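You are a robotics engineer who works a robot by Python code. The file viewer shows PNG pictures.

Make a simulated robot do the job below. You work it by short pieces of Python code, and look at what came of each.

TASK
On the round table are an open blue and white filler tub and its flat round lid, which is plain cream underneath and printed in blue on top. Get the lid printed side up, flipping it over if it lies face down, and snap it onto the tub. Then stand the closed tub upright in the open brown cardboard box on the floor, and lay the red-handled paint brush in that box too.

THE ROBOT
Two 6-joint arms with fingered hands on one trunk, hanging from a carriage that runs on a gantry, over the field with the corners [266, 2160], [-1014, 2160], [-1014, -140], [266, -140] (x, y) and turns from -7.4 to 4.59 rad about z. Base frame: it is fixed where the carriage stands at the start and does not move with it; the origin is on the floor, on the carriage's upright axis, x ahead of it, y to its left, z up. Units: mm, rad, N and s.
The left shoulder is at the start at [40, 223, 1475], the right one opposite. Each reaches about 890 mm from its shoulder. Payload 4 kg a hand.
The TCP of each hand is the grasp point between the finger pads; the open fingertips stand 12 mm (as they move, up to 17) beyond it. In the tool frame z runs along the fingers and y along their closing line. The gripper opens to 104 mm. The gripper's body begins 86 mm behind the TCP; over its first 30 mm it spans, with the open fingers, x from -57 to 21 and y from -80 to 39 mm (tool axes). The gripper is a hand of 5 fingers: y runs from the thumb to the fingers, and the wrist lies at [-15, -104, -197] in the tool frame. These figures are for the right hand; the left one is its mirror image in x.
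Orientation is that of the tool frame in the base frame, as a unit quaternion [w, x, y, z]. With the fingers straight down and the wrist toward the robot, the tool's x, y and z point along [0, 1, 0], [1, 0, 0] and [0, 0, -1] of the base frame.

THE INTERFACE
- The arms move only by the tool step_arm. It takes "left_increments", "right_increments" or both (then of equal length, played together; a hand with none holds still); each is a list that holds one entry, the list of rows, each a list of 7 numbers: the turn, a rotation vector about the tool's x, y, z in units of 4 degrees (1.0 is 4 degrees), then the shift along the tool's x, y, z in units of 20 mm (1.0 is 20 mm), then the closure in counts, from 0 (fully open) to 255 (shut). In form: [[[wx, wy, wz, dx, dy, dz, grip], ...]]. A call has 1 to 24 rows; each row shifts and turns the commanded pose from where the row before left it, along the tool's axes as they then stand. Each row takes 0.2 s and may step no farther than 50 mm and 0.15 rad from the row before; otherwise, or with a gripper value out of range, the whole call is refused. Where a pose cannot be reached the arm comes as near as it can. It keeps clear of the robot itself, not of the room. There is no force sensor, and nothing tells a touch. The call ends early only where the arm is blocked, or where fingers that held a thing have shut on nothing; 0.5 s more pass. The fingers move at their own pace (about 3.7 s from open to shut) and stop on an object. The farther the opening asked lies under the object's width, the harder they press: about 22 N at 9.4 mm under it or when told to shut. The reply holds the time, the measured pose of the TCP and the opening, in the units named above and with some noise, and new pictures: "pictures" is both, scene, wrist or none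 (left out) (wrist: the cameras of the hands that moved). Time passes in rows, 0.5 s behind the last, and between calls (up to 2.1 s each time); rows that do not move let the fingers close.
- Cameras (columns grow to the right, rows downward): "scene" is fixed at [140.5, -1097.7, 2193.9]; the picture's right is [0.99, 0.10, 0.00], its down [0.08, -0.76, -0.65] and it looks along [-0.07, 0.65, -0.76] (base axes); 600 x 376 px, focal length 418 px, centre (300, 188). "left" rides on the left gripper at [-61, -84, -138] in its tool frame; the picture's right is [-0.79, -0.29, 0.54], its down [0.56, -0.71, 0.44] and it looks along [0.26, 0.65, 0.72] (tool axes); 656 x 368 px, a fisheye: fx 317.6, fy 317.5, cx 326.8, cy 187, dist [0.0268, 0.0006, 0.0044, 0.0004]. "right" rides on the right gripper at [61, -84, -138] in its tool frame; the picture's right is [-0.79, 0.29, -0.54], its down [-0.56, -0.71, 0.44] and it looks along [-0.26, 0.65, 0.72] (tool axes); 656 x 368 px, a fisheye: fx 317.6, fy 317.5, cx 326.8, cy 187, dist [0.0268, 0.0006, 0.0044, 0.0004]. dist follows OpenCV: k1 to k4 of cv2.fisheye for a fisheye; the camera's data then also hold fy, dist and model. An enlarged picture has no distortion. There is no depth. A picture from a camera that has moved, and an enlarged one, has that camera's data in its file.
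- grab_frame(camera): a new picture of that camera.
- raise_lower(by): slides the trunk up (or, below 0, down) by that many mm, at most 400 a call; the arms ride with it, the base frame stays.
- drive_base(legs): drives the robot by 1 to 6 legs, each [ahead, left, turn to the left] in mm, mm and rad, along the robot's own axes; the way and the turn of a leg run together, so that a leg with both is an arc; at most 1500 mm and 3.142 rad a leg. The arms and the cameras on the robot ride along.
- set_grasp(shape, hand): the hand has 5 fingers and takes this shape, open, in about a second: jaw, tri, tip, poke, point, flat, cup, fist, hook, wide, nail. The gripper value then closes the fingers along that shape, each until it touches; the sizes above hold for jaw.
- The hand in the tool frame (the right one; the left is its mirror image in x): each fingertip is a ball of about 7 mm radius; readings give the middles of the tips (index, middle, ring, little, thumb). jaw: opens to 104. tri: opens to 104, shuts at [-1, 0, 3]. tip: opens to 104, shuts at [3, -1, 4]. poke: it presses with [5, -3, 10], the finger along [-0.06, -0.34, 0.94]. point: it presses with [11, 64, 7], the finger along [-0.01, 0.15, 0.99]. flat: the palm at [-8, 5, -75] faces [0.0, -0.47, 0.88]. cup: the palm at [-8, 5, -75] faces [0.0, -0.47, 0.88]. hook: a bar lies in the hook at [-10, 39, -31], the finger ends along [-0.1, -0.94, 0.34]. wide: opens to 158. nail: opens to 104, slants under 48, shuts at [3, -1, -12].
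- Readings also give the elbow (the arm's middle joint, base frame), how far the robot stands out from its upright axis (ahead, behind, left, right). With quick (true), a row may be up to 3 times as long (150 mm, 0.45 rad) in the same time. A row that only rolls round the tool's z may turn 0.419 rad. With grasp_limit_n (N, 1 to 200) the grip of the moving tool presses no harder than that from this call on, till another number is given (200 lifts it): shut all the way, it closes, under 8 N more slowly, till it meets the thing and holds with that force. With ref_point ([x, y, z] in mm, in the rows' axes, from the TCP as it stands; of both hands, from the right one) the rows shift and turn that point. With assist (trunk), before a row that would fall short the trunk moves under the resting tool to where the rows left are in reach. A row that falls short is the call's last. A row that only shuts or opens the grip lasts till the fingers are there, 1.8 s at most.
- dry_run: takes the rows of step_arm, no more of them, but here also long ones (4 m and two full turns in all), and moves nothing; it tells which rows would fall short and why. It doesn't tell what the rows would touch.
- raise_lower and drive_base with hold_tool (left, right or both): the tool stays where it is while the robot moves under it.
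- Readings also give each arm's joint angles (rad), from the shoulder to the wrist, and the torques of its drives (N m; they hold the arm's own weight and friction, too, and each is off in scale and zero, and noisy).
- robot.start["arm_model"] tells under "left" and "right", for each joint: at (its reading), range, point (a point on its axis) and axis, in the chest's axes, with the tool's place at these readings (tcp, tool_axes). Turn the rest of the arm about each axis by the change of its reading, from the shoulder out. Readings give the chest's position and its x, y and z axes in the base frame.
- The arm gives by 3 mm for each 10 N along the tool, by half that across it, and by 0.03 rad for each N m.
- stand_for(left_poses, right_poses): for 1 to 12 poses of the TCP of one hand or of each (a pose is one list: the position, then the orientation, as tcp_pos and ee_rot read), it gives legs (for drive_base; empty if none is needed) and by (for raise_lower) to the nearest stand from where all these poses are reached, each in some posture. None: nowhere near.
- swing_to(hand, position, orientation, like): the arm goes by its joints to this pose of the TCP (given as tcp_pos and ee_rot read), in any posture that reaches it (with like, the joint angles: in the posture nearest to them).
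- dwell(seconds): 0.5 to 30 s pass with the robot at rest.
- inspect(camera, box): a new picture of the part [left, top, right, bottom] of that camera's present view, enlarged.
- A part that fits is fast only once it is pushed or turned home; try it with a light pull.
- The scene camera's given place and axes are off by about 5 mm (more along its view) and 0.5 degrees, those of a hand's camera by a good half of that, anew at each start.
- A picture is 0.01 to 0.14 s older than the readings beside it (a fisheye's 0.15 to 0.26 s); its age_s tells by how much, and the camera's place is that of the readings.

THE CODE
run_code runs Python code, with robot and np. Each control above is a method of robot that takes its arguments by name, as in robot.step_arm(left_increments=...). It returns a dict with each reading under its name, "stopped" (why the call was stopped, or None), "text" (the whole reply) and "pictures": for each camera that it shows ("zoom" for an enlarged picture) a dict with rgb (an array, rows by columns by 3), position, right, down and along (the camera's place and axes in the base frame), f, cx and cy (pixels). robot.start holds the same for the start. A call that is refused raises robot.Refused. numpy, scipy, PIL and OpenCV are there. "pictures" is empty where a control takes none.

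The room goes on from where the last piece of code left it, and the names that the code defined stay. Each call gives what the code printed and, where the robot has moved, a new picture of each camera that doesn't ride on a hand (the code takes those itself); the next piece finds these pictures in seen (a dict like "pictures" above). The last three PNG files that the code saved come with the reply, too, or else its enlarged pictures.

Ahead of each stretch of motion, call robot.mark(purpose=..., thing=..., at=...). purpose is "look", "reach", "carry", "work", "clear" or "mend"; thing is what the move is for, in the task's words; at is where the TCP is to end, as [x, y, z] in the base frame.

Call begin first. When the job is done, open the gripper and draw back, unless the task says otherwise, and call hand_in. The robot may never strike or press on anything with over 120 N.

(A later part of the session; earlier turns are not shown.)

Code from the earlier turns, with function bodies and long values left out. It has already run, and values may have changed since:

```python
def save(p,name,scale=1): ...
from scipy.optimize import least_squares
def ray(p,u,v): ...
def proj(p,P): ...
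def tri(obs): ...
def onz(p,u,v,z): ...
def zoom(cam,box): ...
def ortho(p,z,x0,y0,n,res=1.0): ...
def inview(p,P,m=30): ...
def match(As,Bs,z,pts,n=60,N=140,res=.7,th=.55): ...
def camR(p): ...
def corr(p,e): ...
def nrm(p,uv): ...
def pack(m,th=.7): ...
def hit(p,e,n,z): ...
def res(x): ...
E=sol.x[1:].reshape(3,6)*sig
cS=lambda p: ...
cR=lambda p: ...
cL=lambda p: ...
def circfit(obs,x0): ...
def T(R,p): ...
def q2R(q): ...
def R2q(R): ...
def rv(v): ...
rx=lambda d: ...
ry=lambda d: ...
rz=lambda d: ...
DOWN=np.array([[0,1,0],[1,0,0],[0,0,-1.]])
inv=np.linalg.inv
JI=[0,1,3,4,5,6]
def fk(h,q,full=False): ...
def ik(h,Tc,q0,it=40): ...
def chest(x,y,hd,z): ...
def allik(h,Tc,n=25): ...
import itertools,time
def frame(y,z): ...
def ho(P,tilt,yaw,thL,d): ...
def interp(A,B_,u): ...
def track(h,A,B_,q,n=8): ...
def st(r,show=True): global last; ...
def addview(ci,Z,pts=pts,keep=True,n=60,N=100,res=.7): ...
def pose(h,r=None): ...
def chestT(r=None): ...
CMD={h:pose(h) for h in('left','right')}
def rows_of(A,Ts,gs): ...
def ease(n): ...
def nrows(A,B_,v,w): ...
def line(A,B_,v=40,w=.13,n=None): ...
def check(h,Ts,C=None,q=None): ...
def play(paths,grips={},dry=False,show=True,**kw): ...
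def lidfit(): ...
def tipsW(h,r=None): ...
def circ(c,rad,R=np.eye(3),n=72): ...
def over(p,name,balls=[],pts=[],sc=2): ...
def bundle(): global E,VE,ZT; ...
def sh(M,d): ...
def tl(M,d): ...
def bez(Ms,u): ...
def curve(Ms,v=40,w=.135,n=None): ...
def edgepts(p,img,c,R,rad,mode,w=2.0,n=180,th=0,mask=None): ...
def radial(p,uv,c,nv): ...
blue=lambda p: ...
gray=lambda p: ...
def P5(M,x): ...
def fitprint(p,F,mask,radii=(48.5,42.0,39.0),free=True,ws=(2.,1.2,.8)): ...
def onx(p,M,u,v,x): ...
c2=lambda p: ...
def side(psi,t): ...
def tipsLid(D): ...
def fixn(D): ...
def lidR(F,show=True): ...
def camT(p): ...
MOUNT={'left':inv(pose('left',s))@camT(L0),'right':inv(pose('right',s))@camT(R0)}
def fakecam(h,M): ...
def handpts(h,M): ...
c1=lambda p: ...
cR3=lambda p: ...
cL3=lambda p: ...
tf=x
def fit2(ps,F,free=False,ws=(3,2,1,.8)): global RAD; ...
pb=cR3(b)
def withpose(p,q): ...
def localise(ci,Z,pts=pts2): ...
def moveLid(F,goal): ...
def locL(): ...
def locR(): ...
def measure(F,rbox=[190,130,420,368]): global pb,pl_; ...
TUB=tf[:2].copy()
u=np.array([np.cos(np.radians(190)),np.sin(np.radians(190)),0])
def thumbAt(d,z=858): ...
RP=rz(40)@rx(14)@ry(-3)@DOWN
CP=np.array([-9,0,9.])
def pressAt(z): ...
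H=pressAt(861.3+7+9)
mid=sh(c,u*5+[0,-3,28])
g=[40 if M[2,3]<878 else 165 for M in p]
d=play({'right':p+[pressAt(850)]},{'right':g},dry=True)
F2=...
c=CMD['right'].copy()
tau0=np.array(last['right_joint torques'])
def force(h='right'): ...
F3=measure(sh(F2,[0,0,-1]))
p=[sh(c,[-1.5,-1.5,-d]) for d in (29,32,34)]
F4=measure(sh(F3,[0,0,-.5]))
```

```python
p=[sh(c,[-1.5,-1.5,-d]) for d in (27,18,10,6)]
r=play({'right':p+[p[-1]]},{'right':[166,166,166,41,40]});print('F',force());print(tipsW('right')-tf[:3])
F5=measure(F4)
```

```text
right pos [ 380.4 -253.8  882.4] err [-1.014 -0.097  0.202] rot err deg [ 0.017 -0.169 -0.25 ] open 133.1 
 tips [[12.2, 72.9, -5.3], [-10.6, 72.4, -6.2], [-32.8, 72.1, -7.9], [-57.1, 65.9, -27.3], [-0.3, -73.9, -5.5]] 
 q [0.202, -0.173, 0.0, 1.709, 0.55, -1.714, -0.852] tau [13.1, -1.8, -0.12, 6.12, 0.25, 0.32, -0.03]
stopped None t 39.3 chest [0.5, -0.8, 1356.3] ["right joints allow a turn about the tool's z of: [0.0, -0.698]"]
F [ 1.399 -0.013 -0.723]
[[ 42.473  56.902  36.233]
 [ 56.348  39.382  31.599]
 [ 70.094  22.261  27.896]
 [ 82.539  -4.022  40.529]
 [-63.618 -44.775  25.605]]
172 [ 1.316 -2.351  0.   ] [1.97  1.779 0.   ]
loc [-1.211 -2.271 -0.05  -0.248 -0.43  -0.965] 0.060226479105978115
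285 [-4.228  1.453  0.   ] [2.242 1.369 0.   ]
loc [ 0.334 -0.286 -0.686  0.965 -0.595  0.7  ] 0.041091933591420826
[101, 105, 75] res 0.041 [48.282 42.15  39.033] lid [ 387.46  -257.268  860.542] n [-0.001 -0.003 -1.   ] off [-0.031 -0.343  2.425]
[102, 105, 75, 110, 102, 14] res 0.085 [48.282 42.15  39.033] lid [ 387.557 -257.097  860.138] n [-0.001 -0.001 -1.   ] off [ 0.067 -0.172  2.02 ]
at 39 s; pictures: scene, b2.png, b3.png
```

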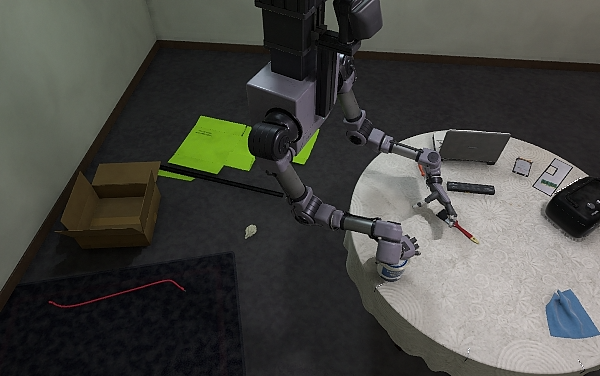

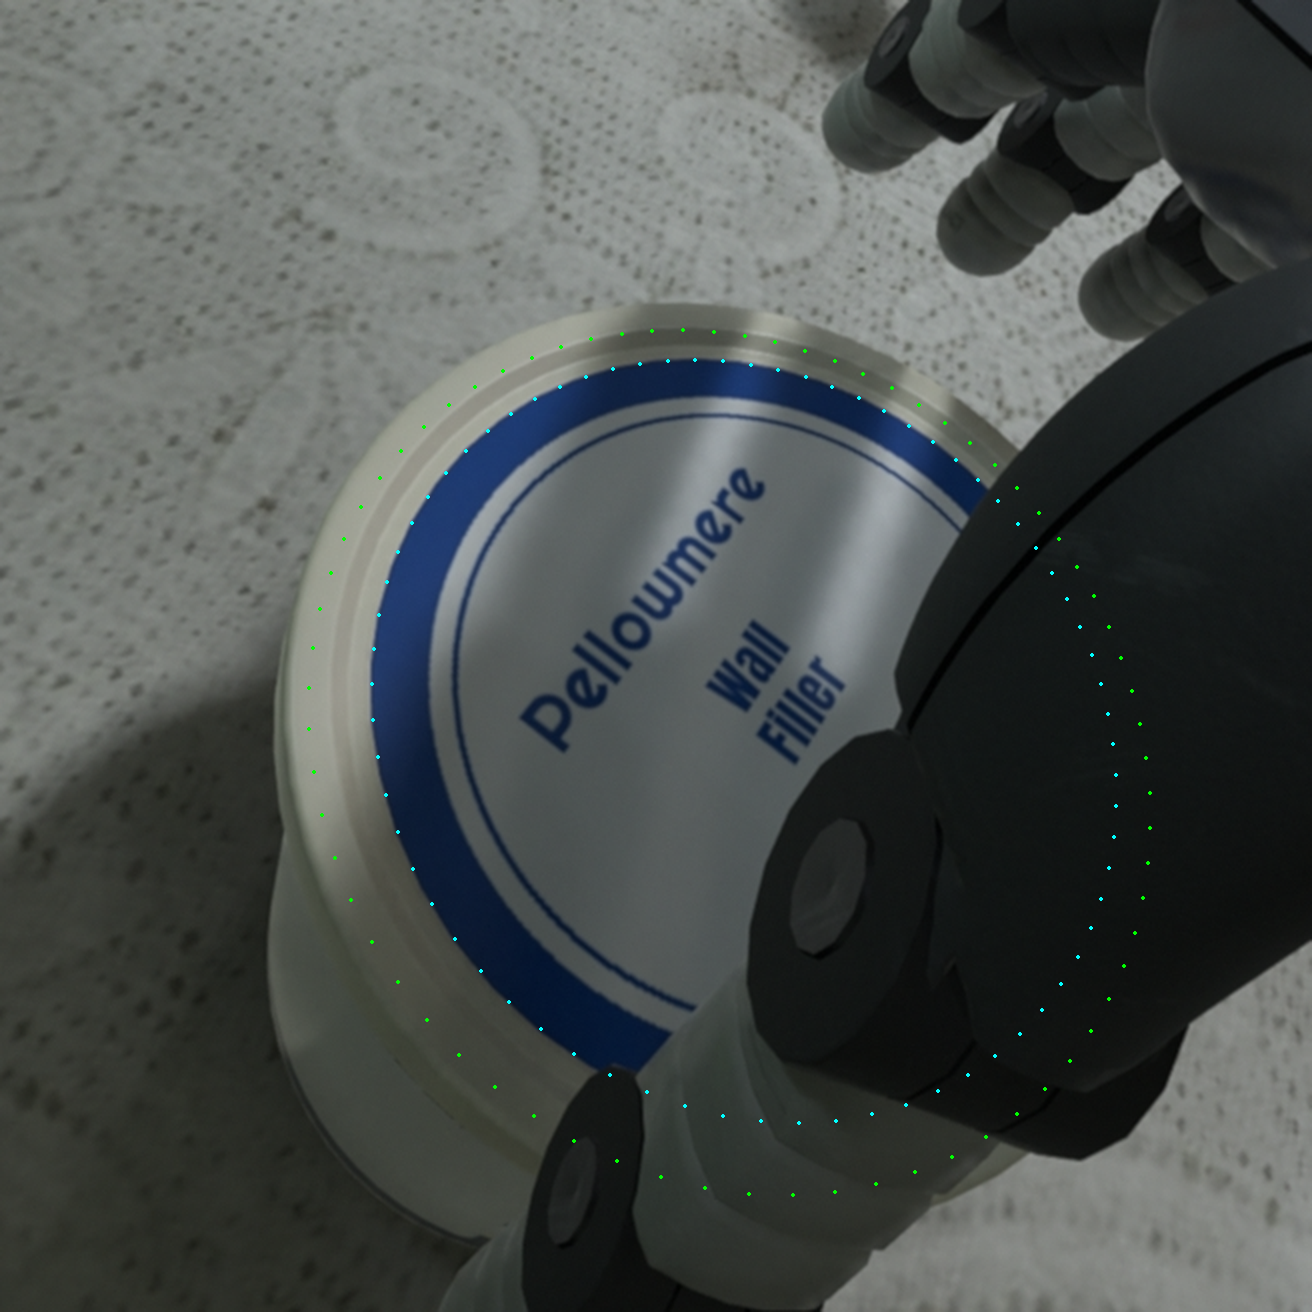

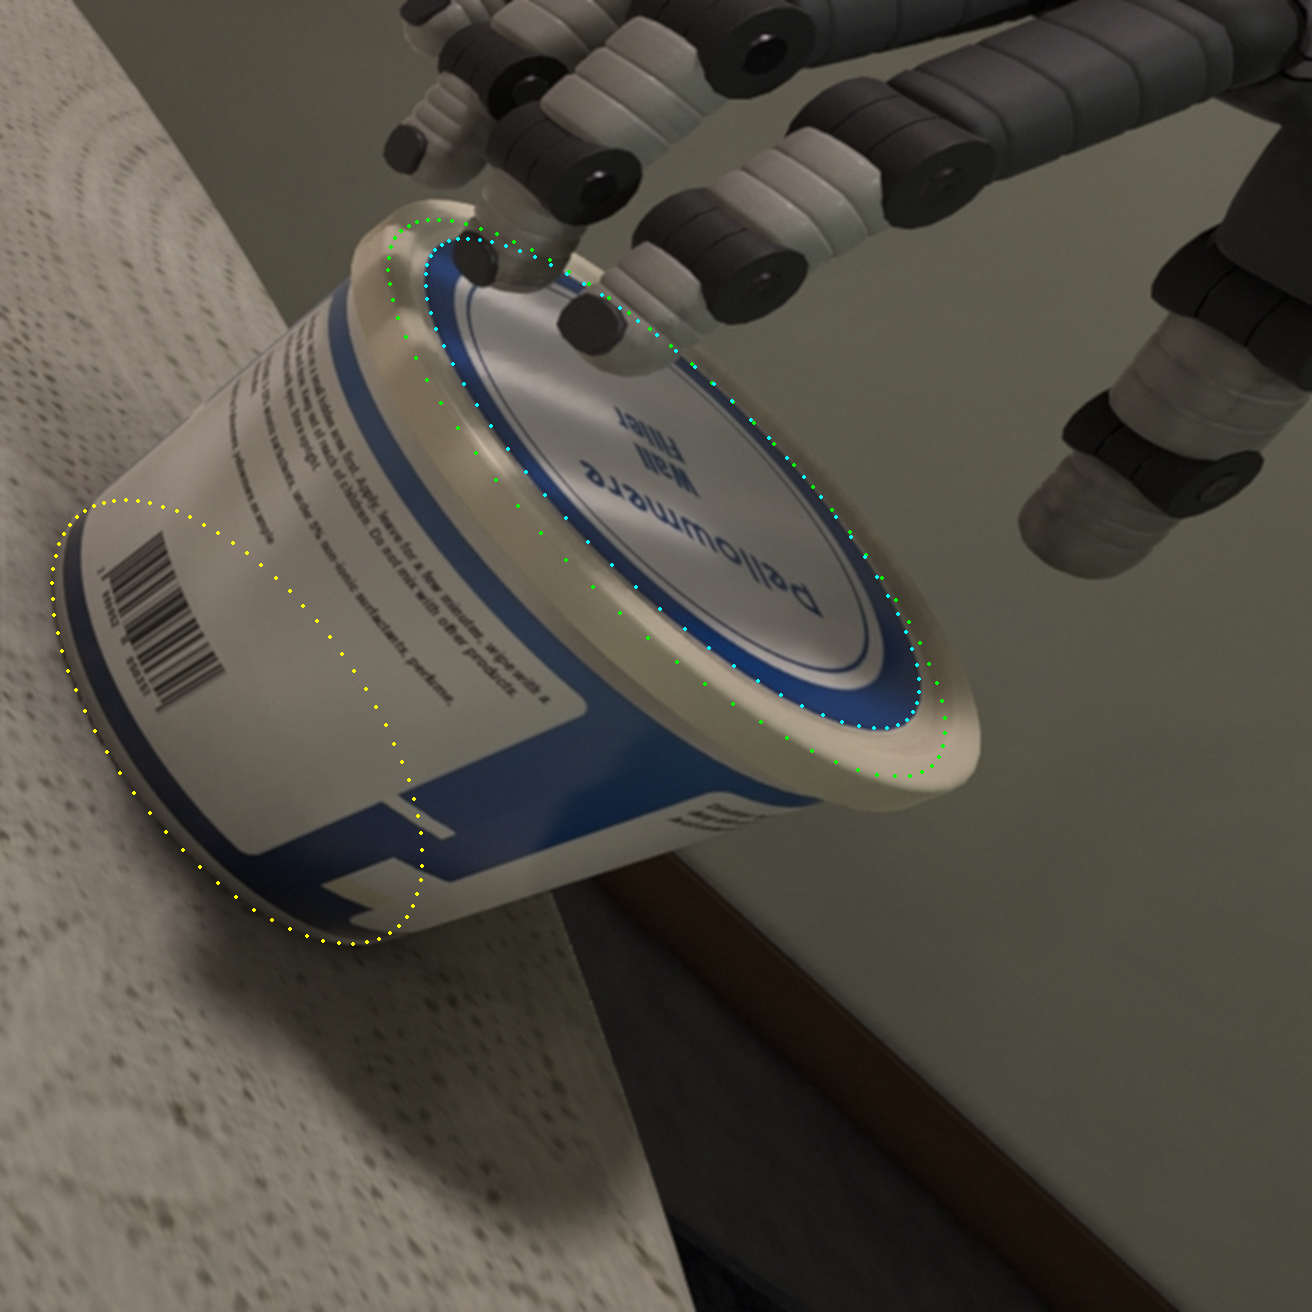

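```python
RT=rz(40)@rx(14)@ry(-2)@DOWN
Tt=T(RT,np.r_[TUB,tf[2]-2.5]-RT@np.array([-6,0,1.]))
robot.mark(purpose='work',thing='lid',at=[float(x) for x in Tt[:3,3].round()])
p=line(CMD['right'],Tt,v=12);check('right',p)
r=play({'right':p+[Tt]},{'right':[40]*len(p)+[90]},grasp_limit_n=6);print(tipsW('right')-tf[:3]);print(force())
if not r['stopped']:
    r=play({'right':[sh(Tt,[0,0,2]),sh(Tt,[0,0,4])]});print(tipsW('right')-tf[:3]);print(force())
F6=measure(F5)
```

```text
right rows 4 margin 0.228 err 0.0 [ 0.207 -0.173  0.     1.625  0.532 -1.657 -0.895]
right pos [ 383.6 -254.8  857.8] err [-0.277 -2.128 -0.239] rot err deg [ 0.096 -0.321  0.123] open 114.4 
 tips [[11.2, 62.3, 1.2], [-9.2, 64.6, 1.2], [-31.0, 60.7, 1.1], [-55.0, 55.3, -18.5], [-0.5, -62.0, -1.3]] 
 q [0.208, -0.171, 0.0, 1.625, 0.538, -1.656, -0.899] tau [12.35, -1.34, -0.12, 6.09, -0.02, 0.19, -0.02]
stopped None t 41.7 chest [0.6, -0.8, 1356.4] ["right joints allow a turn about the tool's z of: [0.0, -0.873]"]
[[ 36.879  50.398   3.647]
 [ 51.432  36.737  -1.152]
 [ 62.104  18.064  -6.433]
 [ 75.412  -7.272   6.617]
 [-51.121 -38.044  -1.61 ]]
[ 0.19  -0.909 -0.854]
right pos [ 382.8 -252.8  858.5] err [-1.077 -0.128 -3.539] rot err deg [ 0.096 -0.321  0.123] open 113.3 
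 tips [[11.2, 62.3, 1.2], [-9.2, 64.6, 1.2], [-31.0, 60.7, 1.1], [-54.4, 53.6, -18.6], [0.5, -61.7, 0.7]] 
 q [0.209, -0.173, 0.0, 1.63, 0.534, -1.662, -0.895] tau [14.76, -3.36, -0.3, 7.24, 0.39, 0.19, 0.07]
stopped None t 42.4 chest [0.5, -0.8, 1356.2] ["right joints allow a turn about the tool's z of: [0.0, -0.873]"]
[[ 36.079  52.398   4.347]
 [ 50.632  38.737  -0.452]
 [ 61.304  20.064  -5.733]
 [ 72.941  -5.932   7.491]
 [-52.564 -34.693  -2.598]]
[0.955 1.343 3.53 ]
134 [ 0.765 -1.619  0.   ] [1.937 1.988 0.   ]
loc [-0.688 -1.386 -0.021  0.189 -0.128 -1.176] 0.0459346243334835
284 [-4.563  1.536  0.   ] [2.316 1.433 0.   ]
loc [ 0.22  -0.375 -0.612  1.033 -0.615  0.742] 0.040947074788391546
[101, 103, 84] res 0.04 [48.282 42.15  39.033] lid [ 387.461 -257.31   860.589] n [-0.003 -0.003 -1.   ] off [-0.029 -0.385  2.471]
[101, 103, 83, 67, 66, 12] res 0.076 [48.282 42.15  39.033] lid [ 387.566 -257.115  860.266] n [ 0.001 -0.004 -1.   ] off [ 0.075 -0.191  2.148]
at 42 s; pictures: scene, b2.png, b3.png
```

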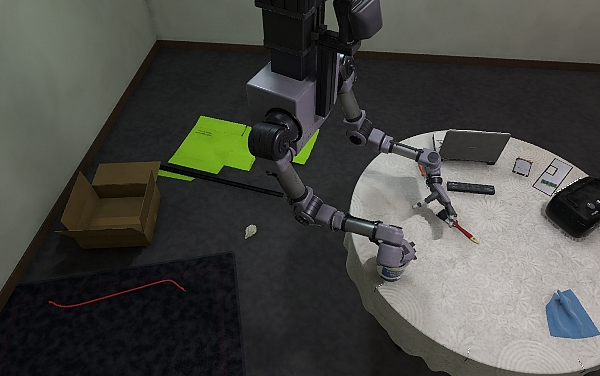

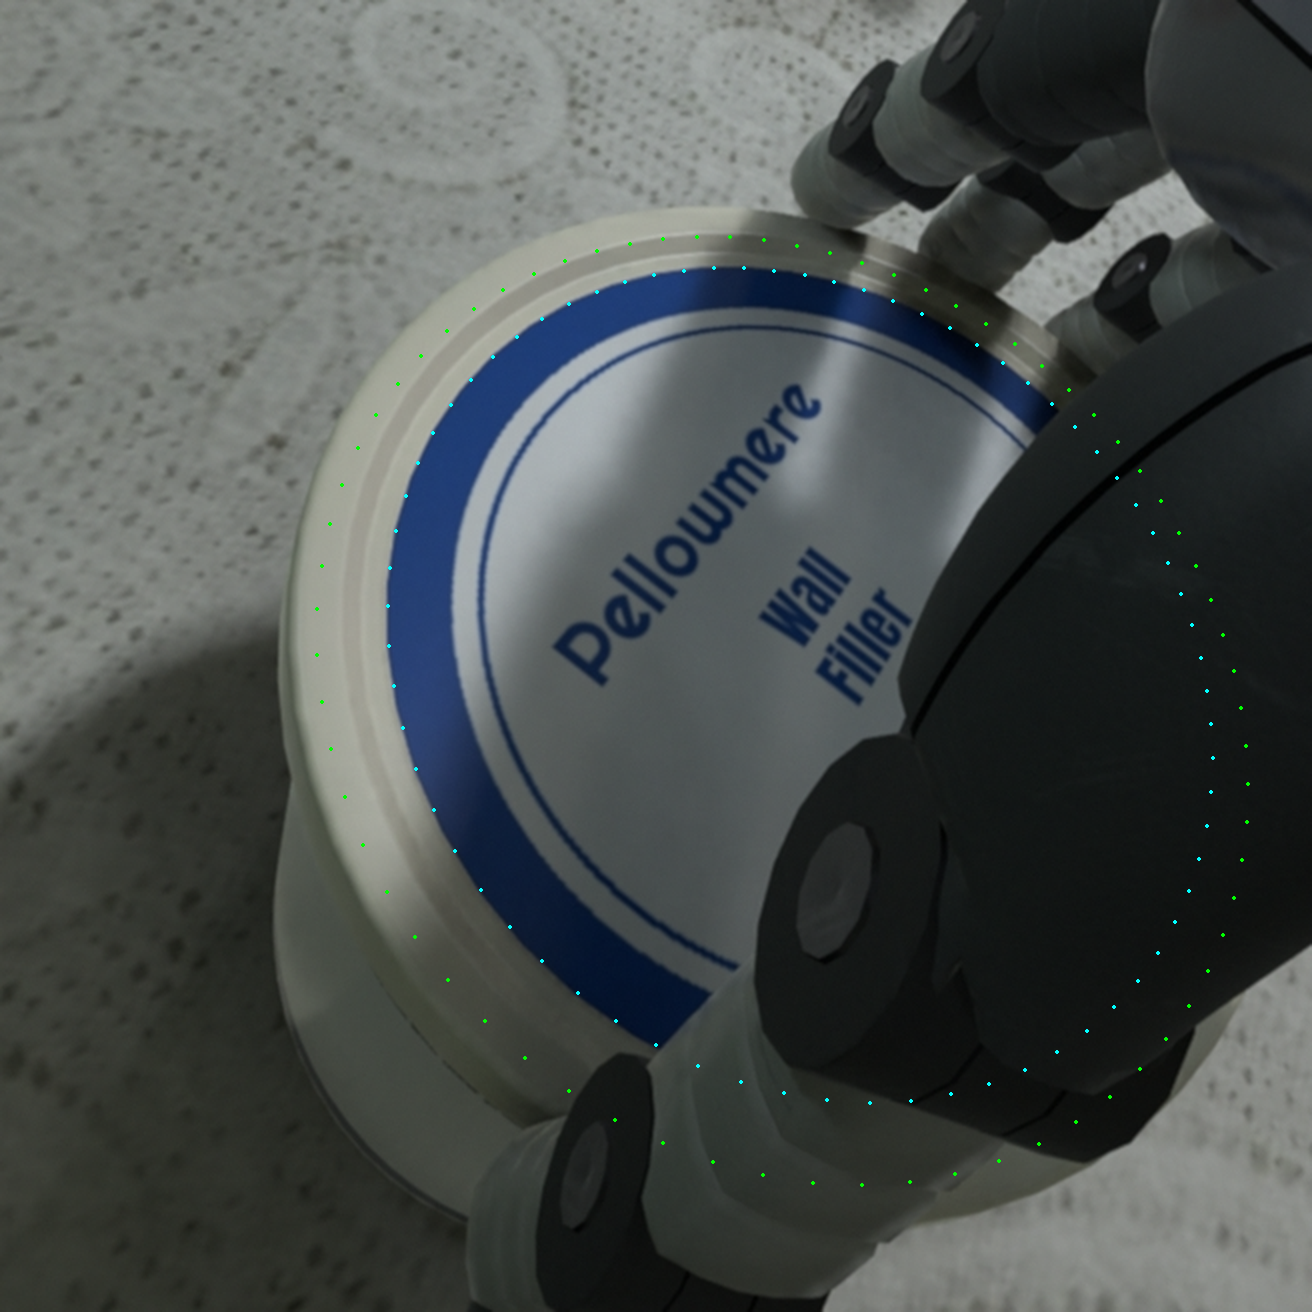

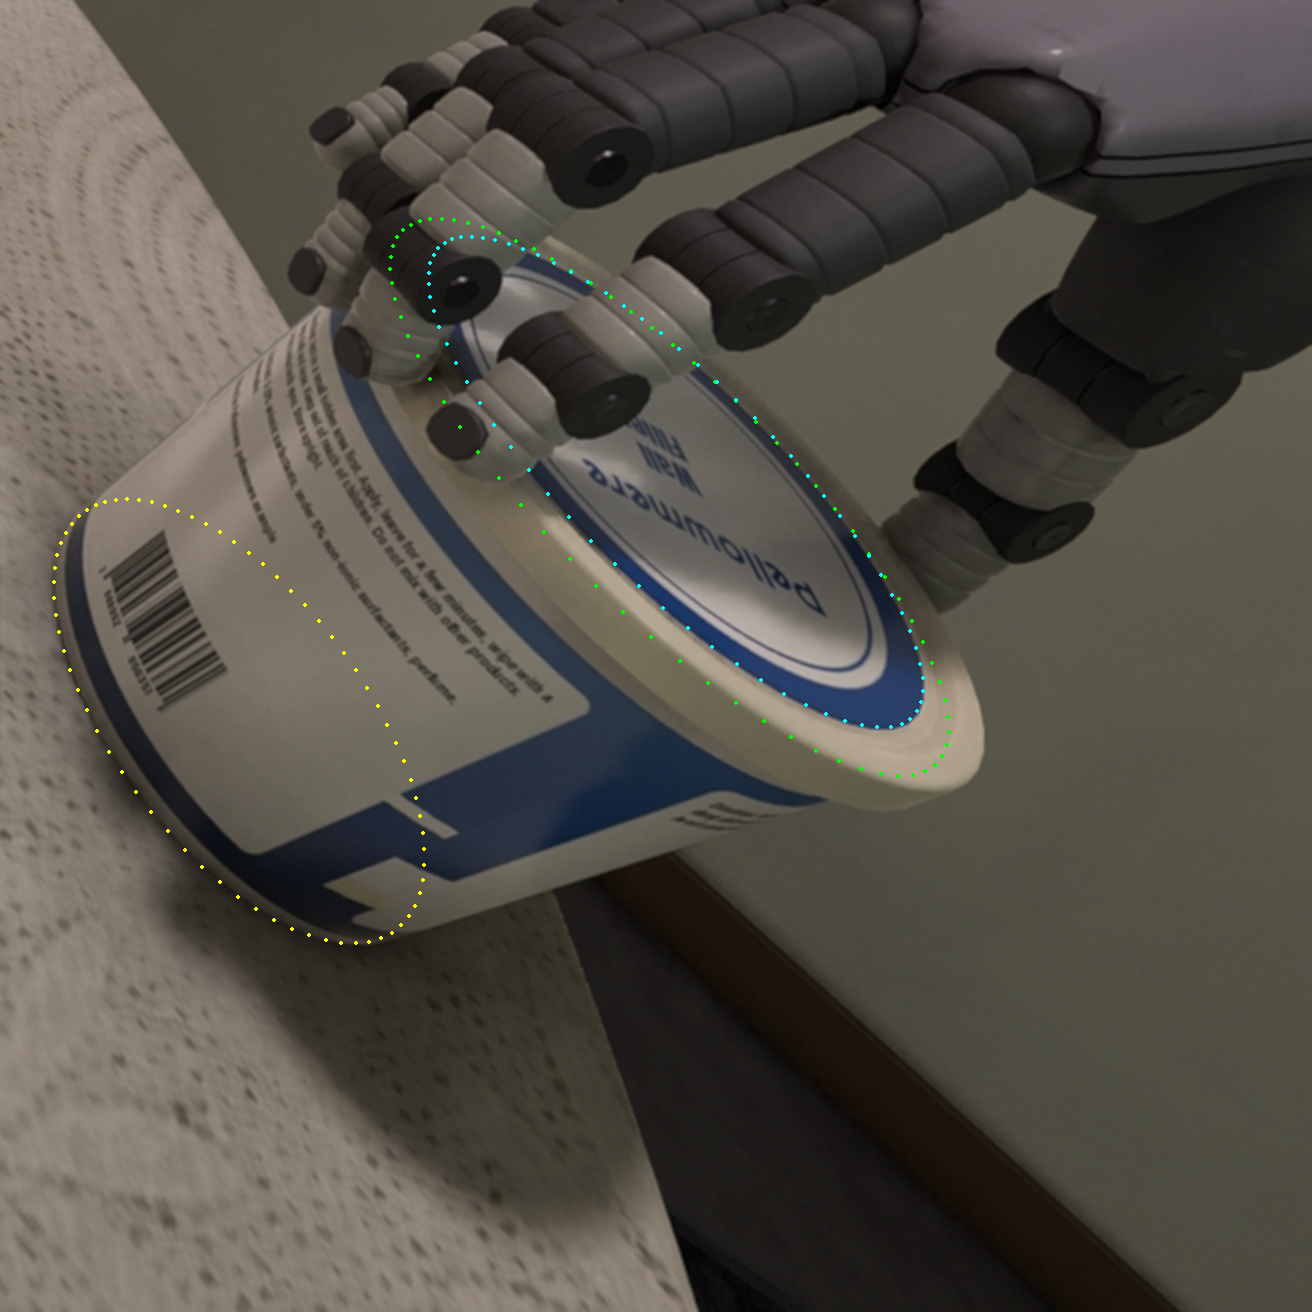

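```python
zb=zoom('scene',[45,155,185,255]);save(zb,'zb.png',2)
zc=zoom('scene',[0,20,260,300]);save(zc,'zc.png',2)
```

```text
at 42 s; pictures: zb.png, zc.png
```

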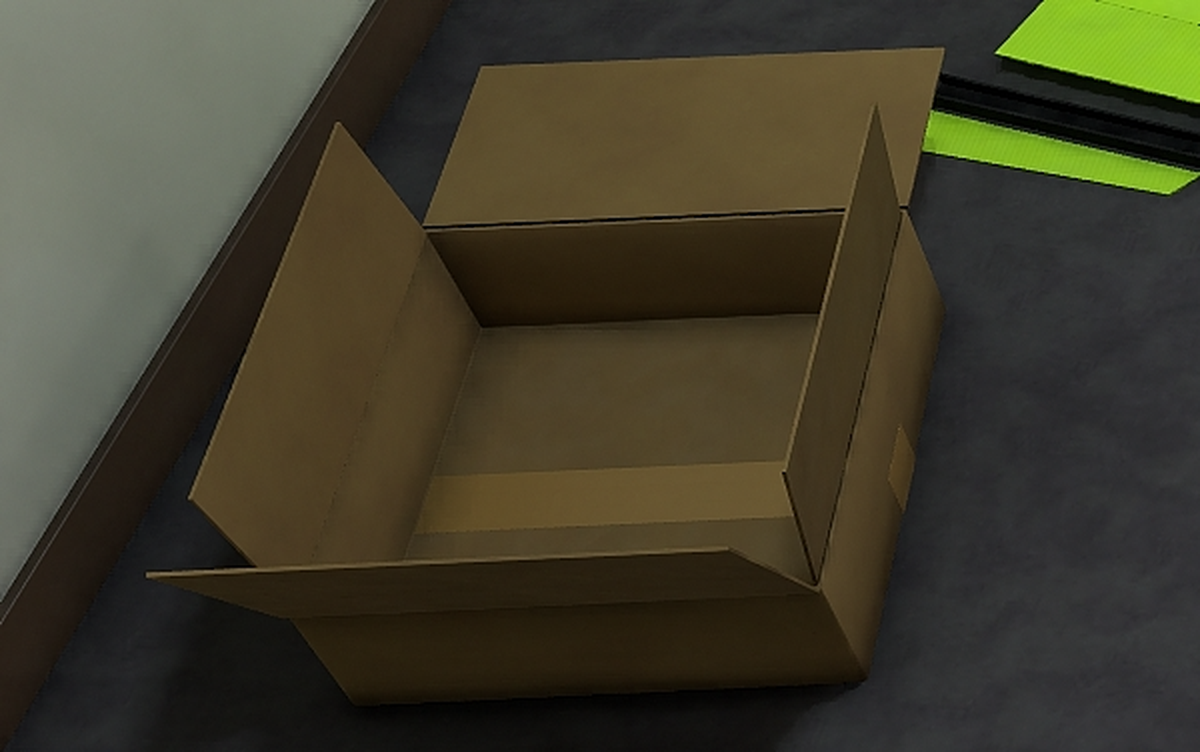

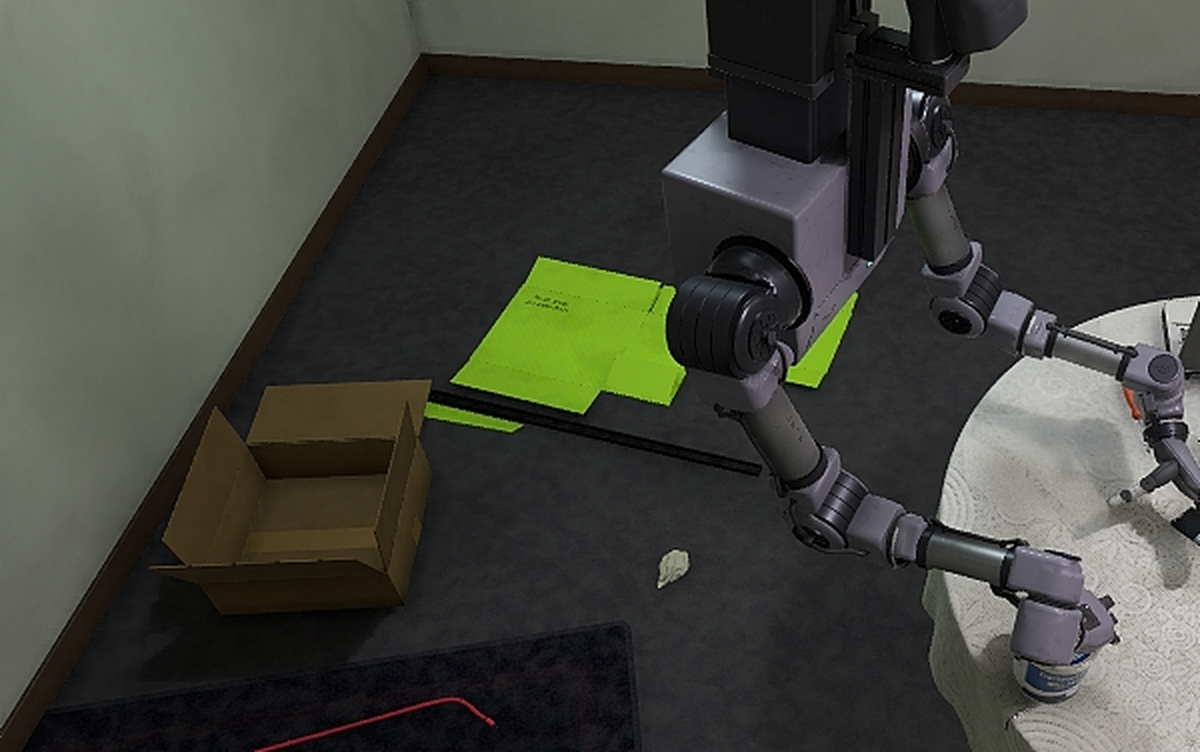

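```python
pz=cS(zb)
def boxpts(x):
    cx,cy,th,a,b,h,fl,aE,aN,aW,aS=x;M=T(rz(th),[cx,cy,0]);o={}
    for n,sx,sy in [('SW',-1,-1),('SE',1,-1),('NE',1,1),('NW',-1,1)]:
        o[n+'0']=[sx*a,sy*b,0];o[n+'1']=[sx*a,sy*b,h]
        ax=np.radians(aE if sx>0 else aW);ay=np.radians(aN if sy>0 else aS)
        o[n+'x']=[sx*(a+fl*np.sin(ax)),sy*(b-3),h+fl*np.cos(ax)];o[n+'y']=[sx*(a-3),sy*(b+fl*np.sin(ay)),h+fl*np.cos(ay)]
    o['NWi']=[-a+4,b-4,5]
    return {k:M[:3,:3]@v+M[:3,3] for k,v in o.items()}
ob=dict(SW0=(354,705),SE0=(866,680),NE0=(945,308),SW1=(290,619),SE1=(820,588),NE1=(906,208),NW1=(423,229),NWi=(481,327),NWy=(481,67),NEy=(944,47),SWy=(146,574),SEy=(731,548),NWx=(337,122),SWx=(189,497),NEx=(875,103),SEx=(783,472))
so=least_squares(lambda x:np.concatenate([proj(pz,boxpts(x)[k])[0]*2-v for k,v in ob.items()]),[-1180,370,9,208,190,160,180,10,80,20,30]);BX=so.x;print(BX,np.abs(so.fun).max())
BP=boxpts(BX)
for k in BP: print(k,BP[k].round())
print('wall',onz(pz,25/2,750/2,0),onz(pz,452/2,0,0),'bar',onz(cS(zc),430/2,398/2,10),onz(cS(zc),760/2,470/2,10))
def quad(a,b,c,d,n=24,m=10): return [(BP[a]*(1-u)+BP[b]*u)*(1-v)+(BP[c]*(1-u)+BP[d]*u)*v for u in np.linspace(0,1,n) for v in np.linspace(0,1,m)]
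def boxcloud():
    P=[]
    for a,b,f in [('SW','SE','y'),('NW','NE','y'),('SE','NE','x'),('SW','NW','x')]: P+=quad(a+'0',b+'0',a+'1',b+'1')+quad(a+'1',b+'1',a+f,b+f)
    return np.array(P)
from scipy.spatial import cKDTree
KD=cKDTree(boxcloud())
```

```text
[-1182.09    362.218     8.576   209.646   199.013   126.228   169.427     6.216    79.796     1.218    22.75 ] 23.735987969054804
SW0 [-1360.   134.     0.]
SW1 [-1360.   134.   126.]
SWx [-1364.   137.   296.]
SWy [-1347.    70.   282.]
SE0 [-945.  197.    0.]
SE1 [-945.  197.  126.]
SEx [-927.  202.  295.]
SEy [-938.  131.  282.]
NE0 [-1004.   590.     0.]
NE1 [-1004.   590.   126.]
NEx [-986.  590.  295.]
NEy [-1032.   755.   156.]
NW0 [-1419.   528.     0.]
NW1 [-1419.   528.   126.]
NWx [-1422.   524.   296.]
NWy [-1441.   693.   156.]
NWi [-1415.   524.     5.]
wall [-1599.39     64.709     0.   ] [-1619.609   922.835     0.   ] bar [-1092.329   834.499    10.   ] [-183.107  680.855   10.   ]
at 42 s; pictures: none, as the robot has not moved
```

```python
def boxpts(x):
    cx,cy,th,a,b,h=x[:6];M=T(rz(th),[cx,cy,0]);o={};f=dict(zip('ENWS',np.reshape(x[6:],(4,2))))
    for n,sx,sy in [('SW',-1,-1),('SE',1,-1),('NE',1,1),('NW',-1,1)]:
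        o[n+'0']=[sx*a,sy*b,0];o[n+'1']=[sx*a,sy*b,h]
        o[n+'x']=[sx*(a+f[n[1]][0]),sy*(b-2),h+f[n[1]][1]];o[n+'y']=[sx*(a-2),sy*(b+f[n[0]][0]),h+f[n[0]][1]]
    o['NWi']=[-a+4,b-4,5]
    return {k:M[:3,:3]@v+M[:3,3] for k,v in o.items()}
so=least_squares(lambda x:np.concatenate([proj(pz,boxpts(x)[k])[0]*2-v for k,v in ob.items()]),[-1180,370,9,208,190,140,20,170,170,30,20,170,60,160]);BX=so.x;print(BX,dict(zip(ob,so.fun.reshape(-1,2).round(1).tolist())))
BP=boxpts(BX);KD=cKDTree(boxcloud())
print({k:BP[k].round().tolist() for k in BP})
```

```text
[-1180.557   364.156     9.449   208.241   197.837   132.189    11.232   144.325   198.852     0.337    12.408   148.402    88.513   181.204] {'SW0': [0.2, -1.0], 'SE0': [2.9, -1.1], 'NE0': [1.0, -0.5], 'SW1': [-3.1, -5.7], 'SE1': [2.9, -0.4], 'NE1': [1.0, 3.2], 'NW1': [-1.0, 3.6], 'NWi': [-1.3, 1.3], 'NWy': [1.8, -0.3], 'NEy': [-2.7, 0.3], 'SWy': [3.2, 0.7], 'SEy': [-4.8, -0.7], 'NWx': [0.6, -3.7], 'SWx': [-0.5, 3.8], 'NEx': [-0.7, -4.2], 'SEx': [0.7, 4.3]}
{'SW0': [-1353.0, 135.0, 0.0], 'SW1': [-1353.0, 135.0, 132.0], 'SWx': [-1366.0, 135.0, 281.0], 'SWy': [-1337.0, 48.0, 313.0], 'SE0': [-943.0, 203.0, 0.0], 'SE1': [-943.0, 203.0, 132.0], 'SEx': [-932.0, 207.0, 277.0], 'SEy': [-930.0, 116.0, 313.0], 'NE0': [-1008.0, 593.0, 0.0], 'NE1': [-1008.0, 593.0, 132.0], 'NEx': [-996.0, 593.0, 277.0], 'NEy': [-1042.0, 789.0, 133.0], 'NW0': [-1418.0, 525.0, 0.0], 'NW1': [-1418.0, 525.0, 132.0], 'NWx': [-1430.0, 521.0, 281.0], 'NWy': [-1449.0, 722.0, 133.0], 'NWi': [-1414.0, 522.0, 5.0]}
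at 42 s; pictures: none, as the robot has not moved
```

```python
Mt=camT(pb)@inv(MOUNT['right']@T(rv(E[1][3:]),E[1][:3]));Mi=inv(Mt)
for n,a,b_ in [('iDIP',(857,107),(607,405)),('iPIP',(957,38),(768,315)),('tIP',(585,1175),(1047,540)),('tMCP',(835,890),(1187,412)),('itip',(840,180),(492,432))]:
    X,e=tri([(pb,a[0]/2,a[1]/2),(pl_,b_[0]/2,b_[1]/2)]);print(n,Mi[:3,:3]@X+Mi[:3,3],e)
for n,u_,v_,x in [('iMCP',1045,140,11),('mDIP',460,290,-2),('mPIP',605,165,-1),('mMCP',960,5,-10),('thumb base',1230,230,0),('thenar',1070,262,0)]: print(n,onx(pl_,Mt,u_/2,v_/2,x))
b3=zoom('left',[500,160,656,320]);save(b3,'b3.png',2)
b4=zoom('right',[150,0,360,130]);save(b4,'b4.png',2)
```

```text
iDIP [ 18.392  55.503 -16.159] [0.3, 0.3]
iPIP [ 19.319  46.838 -40.038] [0.1, 0.1]
tIP [  8.669 -63.694 -22.253] [0.3, 0.3]
tMCP [ 13.674 -49.548 -54.272] [0.4, 0.4]
itip [11.271 58.95  -1.257] [0.4, 0.4]
iMCP [ 11.     19.957 -80.114]
mDIP [ -2.     69.48  -17.351]
mPIP [ -1.     66.441 -46.236]
mMCP [-10.     22.892 -91.917]
thumb base [  0.    -46.573 -82.154]
thenar [  0.    -25.184 -65.763]
at 42 s; pictures: b3.png, b4.png
```

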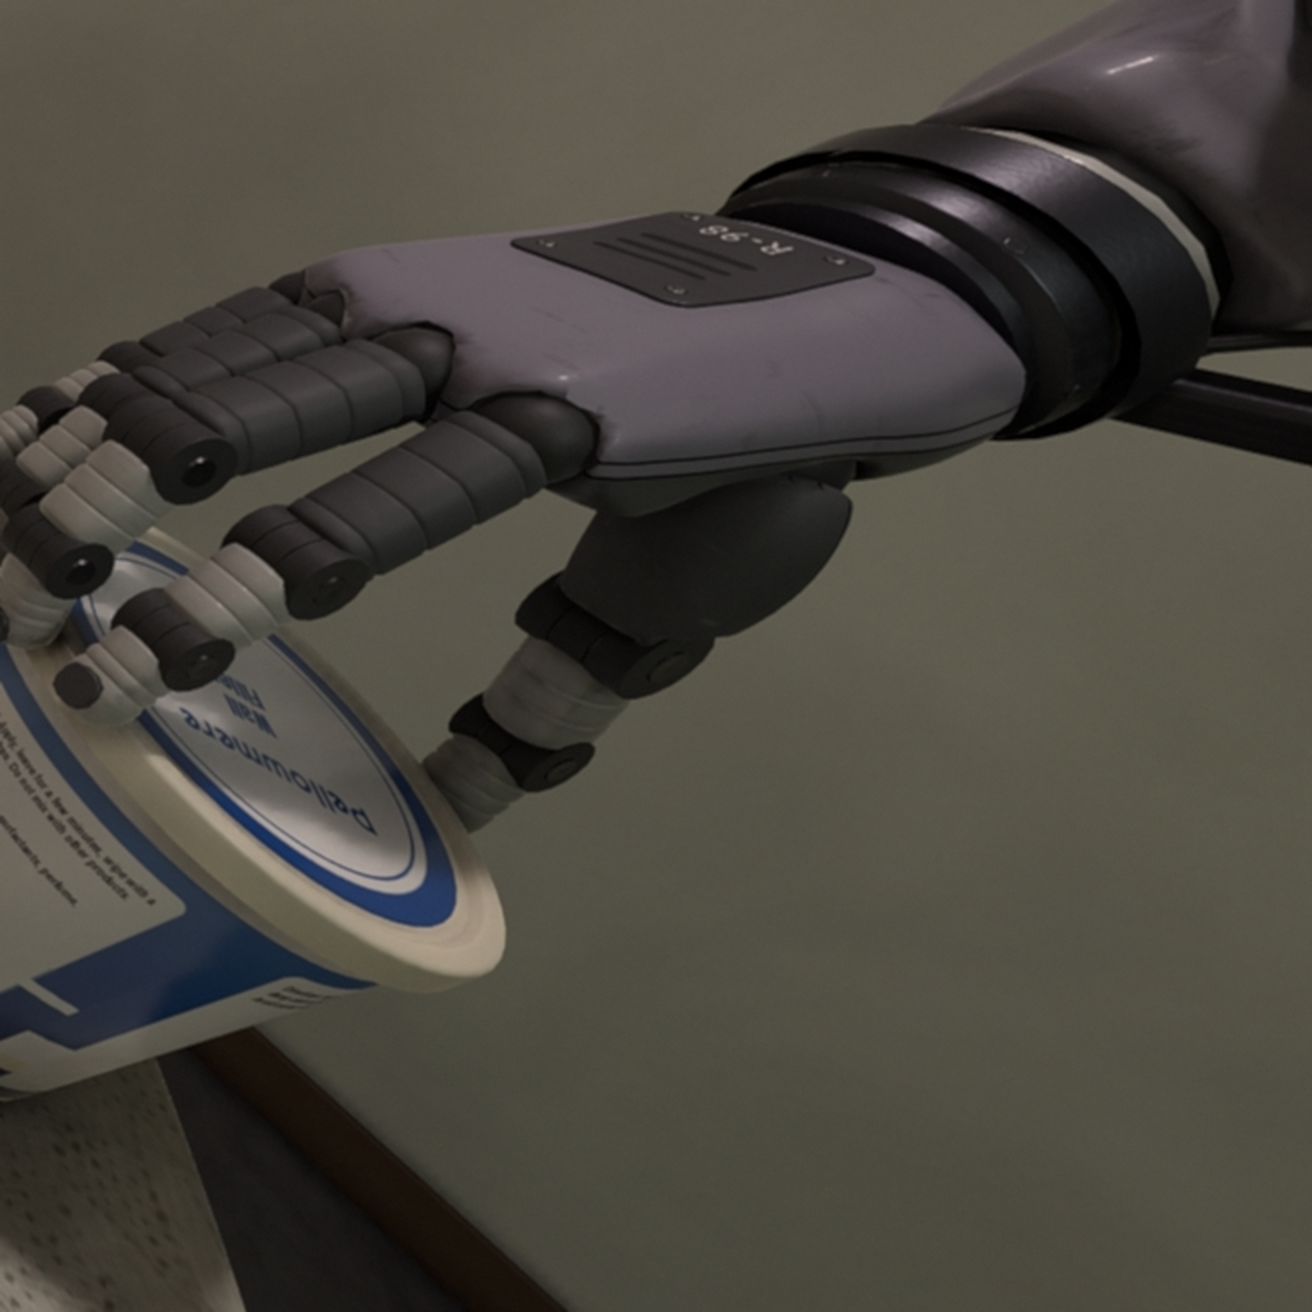

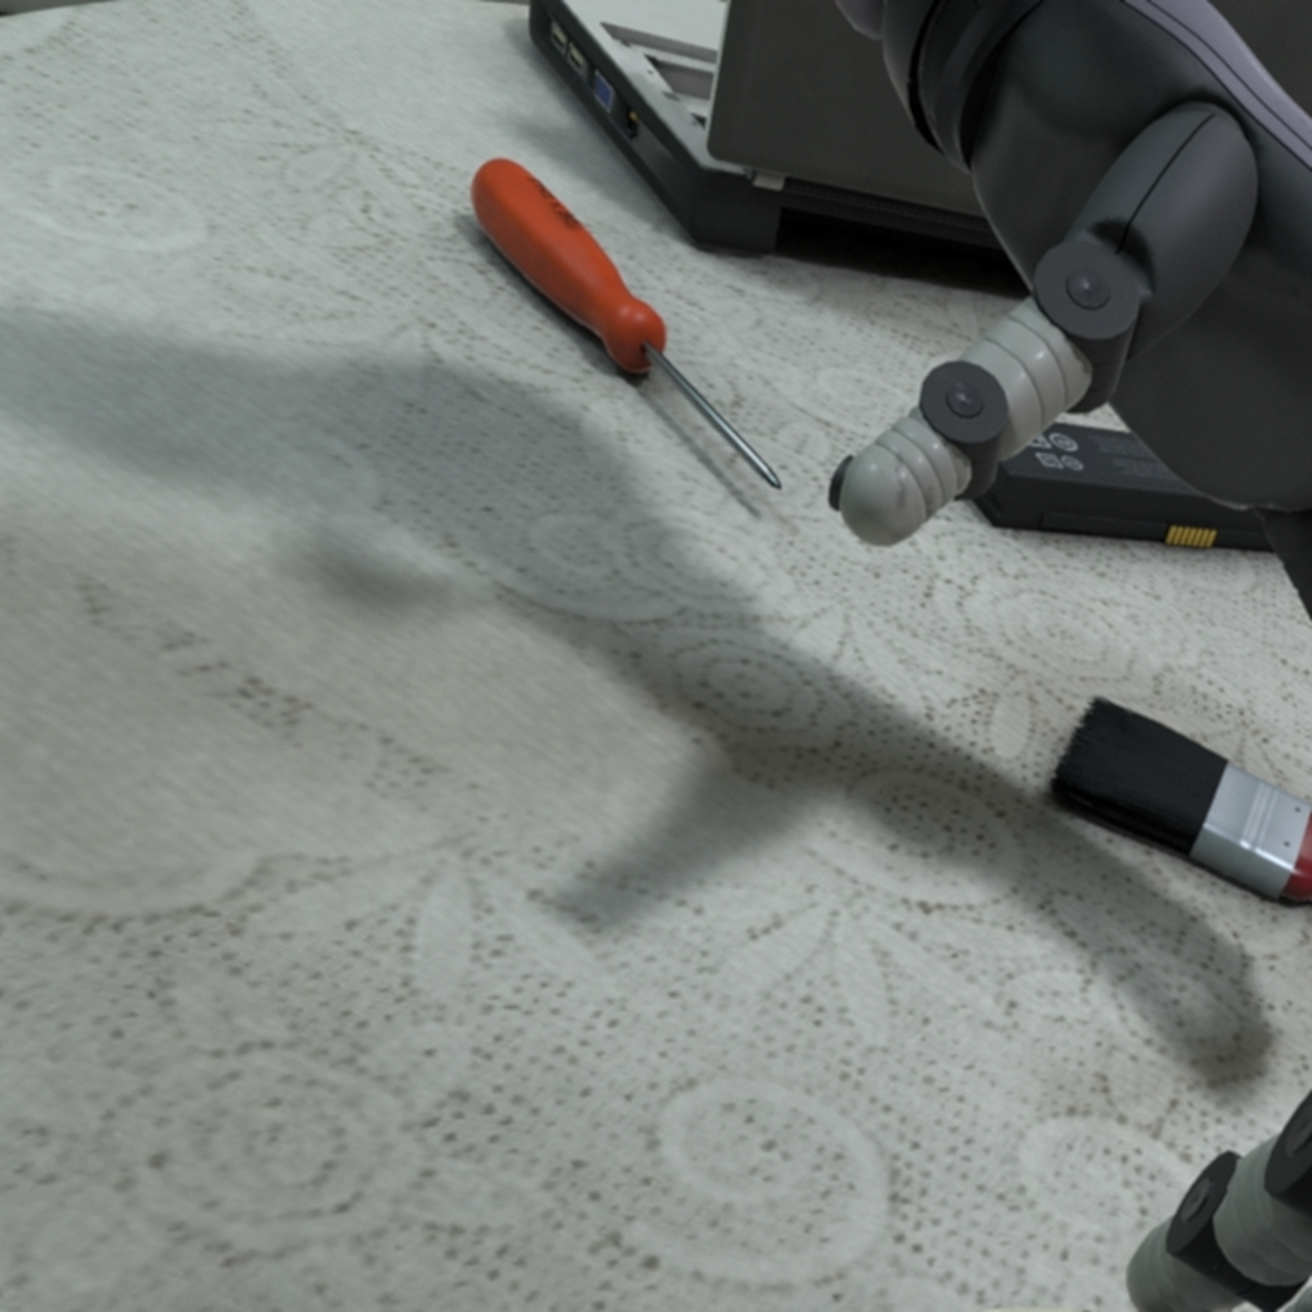

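```python
def seg(a,b,ra,rb,n=5): return [[*(np.array(a)*(1-u)+np.array(b)*u),ra*(1-u)+rb*u] for u in np.linspace(0,1,n)]
def handmodel(h,o):  # o: 0 at 110 mm, 1 at 158 mm
    m=lambda a,b:np.array(a)*(1-o)+np.array(b)*o;S=[]
    for ch in [[m((11,62,0),(14,85,-17)),m((11,56,-16),(13,75,-31)),m((11,47,-40),(12,58,-50)),(11,20,-80)],
               [m((-10,63,2),(-10,86,-16)),m((-10,67,-17),(-10,84,-36)),m((-10,63,-46),(-10,70,-60)),(-10,22,-85)],
               [m((-31,60,0),(-33,86,-20)),m((-31,59,-18),(-32,78,-36)),m((-30,52,-44),(-31,62,-56)),(-29,20,-83)],
               [m((-55,55,-18),(-60,76,-37)),m((-54,50,-33),(-58,65,-47)),m((-52,40,-53),(-54,47,-62)),(-47,12,-88)],
               [m((0,-62,0),(0,-85,-15)),m((0,-63,-22),(0,-75,-34)),m((0,-49.5,-54),(0,-53,-60)),(0,-35,-100)]]:
        th=ch[0][1]<0;rr=[7,9,12,17] if th else [7,8,9,10]
        for i in range(3): S+=seg(ch[i],ch[i+1],rr[i],rr[i+1])
    for x in (7,-10,-27,-44): S+=seg((x,10,-87),(x,-50,-120),14,16)
    S+=[[-15,-62,-141,40],[61,-84,-138,28]]
    S=np.array(S)
    if h=='left': S[:,0]*=-1
    return S
def xf(M,S): return np.c_[S[:,:3]@M[:3,:3].T+M[:3,3],S[:,3]]
def armmodel(h,q,C,o=1):
    M,ps,ax=fk(h,q,True);fe=ps[3]+ax[3]*((ps[4]-ps[3])@ax[3])
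    S=np.array(seg(ps[1],ps[2],65,70)+seg(ps[3],fe,55,55,7)+seg(fe,ps[4],58,58,3)+seg(ps[4],ps[5],58,45,3))
    return np.r_[xf(C,S),xf(C@M,handmodel(h,o))]
def clear(S): return (KD.query(S[:,:3])[0]-S[:,3]).min()
TILT=12;HG=70
def sidepose(c,z0,psi): R=side(psi,TILT);return T(R,np.r_[c,z0+HG]+R[:,2]*5)
Bc=T(rz(BX[2]),[BX[0],BX[1],0])
outT=[];outB=[];t0=time.time()
stands=list(itertools.product((-1000,-940,-880),(560,640,720,800),(-1.75,-2.0,-2.25,-2.5,-2.75)))
for B in stands:
    C=chest(*B,760);Ci=inv(C);bt=[];bb=[]
    for (bx,by),dpsi in itertools.product([(0,-80),(-60,-80),(60,-80),(-80,-30),(0,-30),(-90,30)],(25,50,75)):
        c_=(Bc@[bx,by,0,1])[:2];M=sidepose(c_,5,np.degrees(B[2])+dpsi)
        if np.linalg.norm((Ci@M@[-15,-104,-197,1])[:3]-[40,-223,0])>740: continue
        q,e,m=ik('right',Ci@M,[.1,0,0,.7,1.2,-.8,-.8],15)
        if e<1e-3 and q[1]>-.15 and q[3]>.25: bt.append((round(clear(armmodel('right',q,C))),bx,by,dpsi,q))
    for (bx,by),dy in itertools.product([(0,70),(70,70),(80,0),(70,-60),(-40,80)],(0,-25,-50,-75)):
        c_=(Bc@[bx,by,0,1])[:2];M=T(rz(np.degrees(B[2])+dy)@DOWN,[*c_,17])
        if np.linalg.norm((Ci@M@[15,-104,-197,1])[:3]-[40,223,0])>700: continue
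        q,e,m=ik('left',Ci@M,[.1,0,0,.7,0,-.3,0],15)
        if e<1e-3 and q[1]>-.15 and q[3]>.25: bb.append((round(clear(armmodel('left',q,C,0))),bx,by,dy,q))
    if bt: outT.append((*max(bt,key=lambda o:o[0]),B,max([o[0] for o in bb]+[-99])))
    if bb: outB.append((*max(bb,key=lambda o:o[0]),B))
for o in sorted(outT,key=lambda o:-o[0])[:14]: print(*o)
print()
for o in sorted(outB,key=lambda o:-o[0])[:10]: print(*o)
print(time.time()-t0)
```

```text
60 -40 80 -50 [ 0.417  0.044  0.     0.525  0.886 -0.7   -1.512] (-880, 800, -2.75)
58 -40 80 -75 [ 0.286 -0.02   0.     0.736  0.749 -0.979 -1.724] (-1000, 800, -2.5)
51 -40 80 -75 [ 0.126  0.154  0.     0.933  0.913 -1.083 -1.777] (-1000, 800, -2.75)
51 -40 80 -75 [ 0.374  0.104  0.     0.579  0.899 -1.006 -1.865] (-940, 800, -2.75)
50 -40 80 -75 [ 0.176 -0.025  0.     0.894  0.722 -1.013 -1.684] (-940, 720, -2.75)
49 0 70 -75 [ 0.385 -0.031  0.     0.578  0.768 -0.928 -1.764] (-940, 800, -2.5)
44 -40 80 -75 [ 0.097 -0.144  0.     0.976  0.587 -0.976 -1.62 ] (-1000, 720, -2.5)
42 -40 80 -75 [-0.011  0.017  0.     1.123  0.75  -1.06  -1.67 ] (-1000, 720, -2.75)
41 -40 80 -75 [-0.102 -0.138  0.     1.201  0.585 -1.015 -1.628] (-1000, 640, -2.75)
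39 0 70 -75 [ 0.303 -0.14   0.     0.689  0.634 -0.897 -1.66 ] (-1000, 800, -2.25)
4.49991774559021
at 42 s; pictures: none, as the robot has not moved
```

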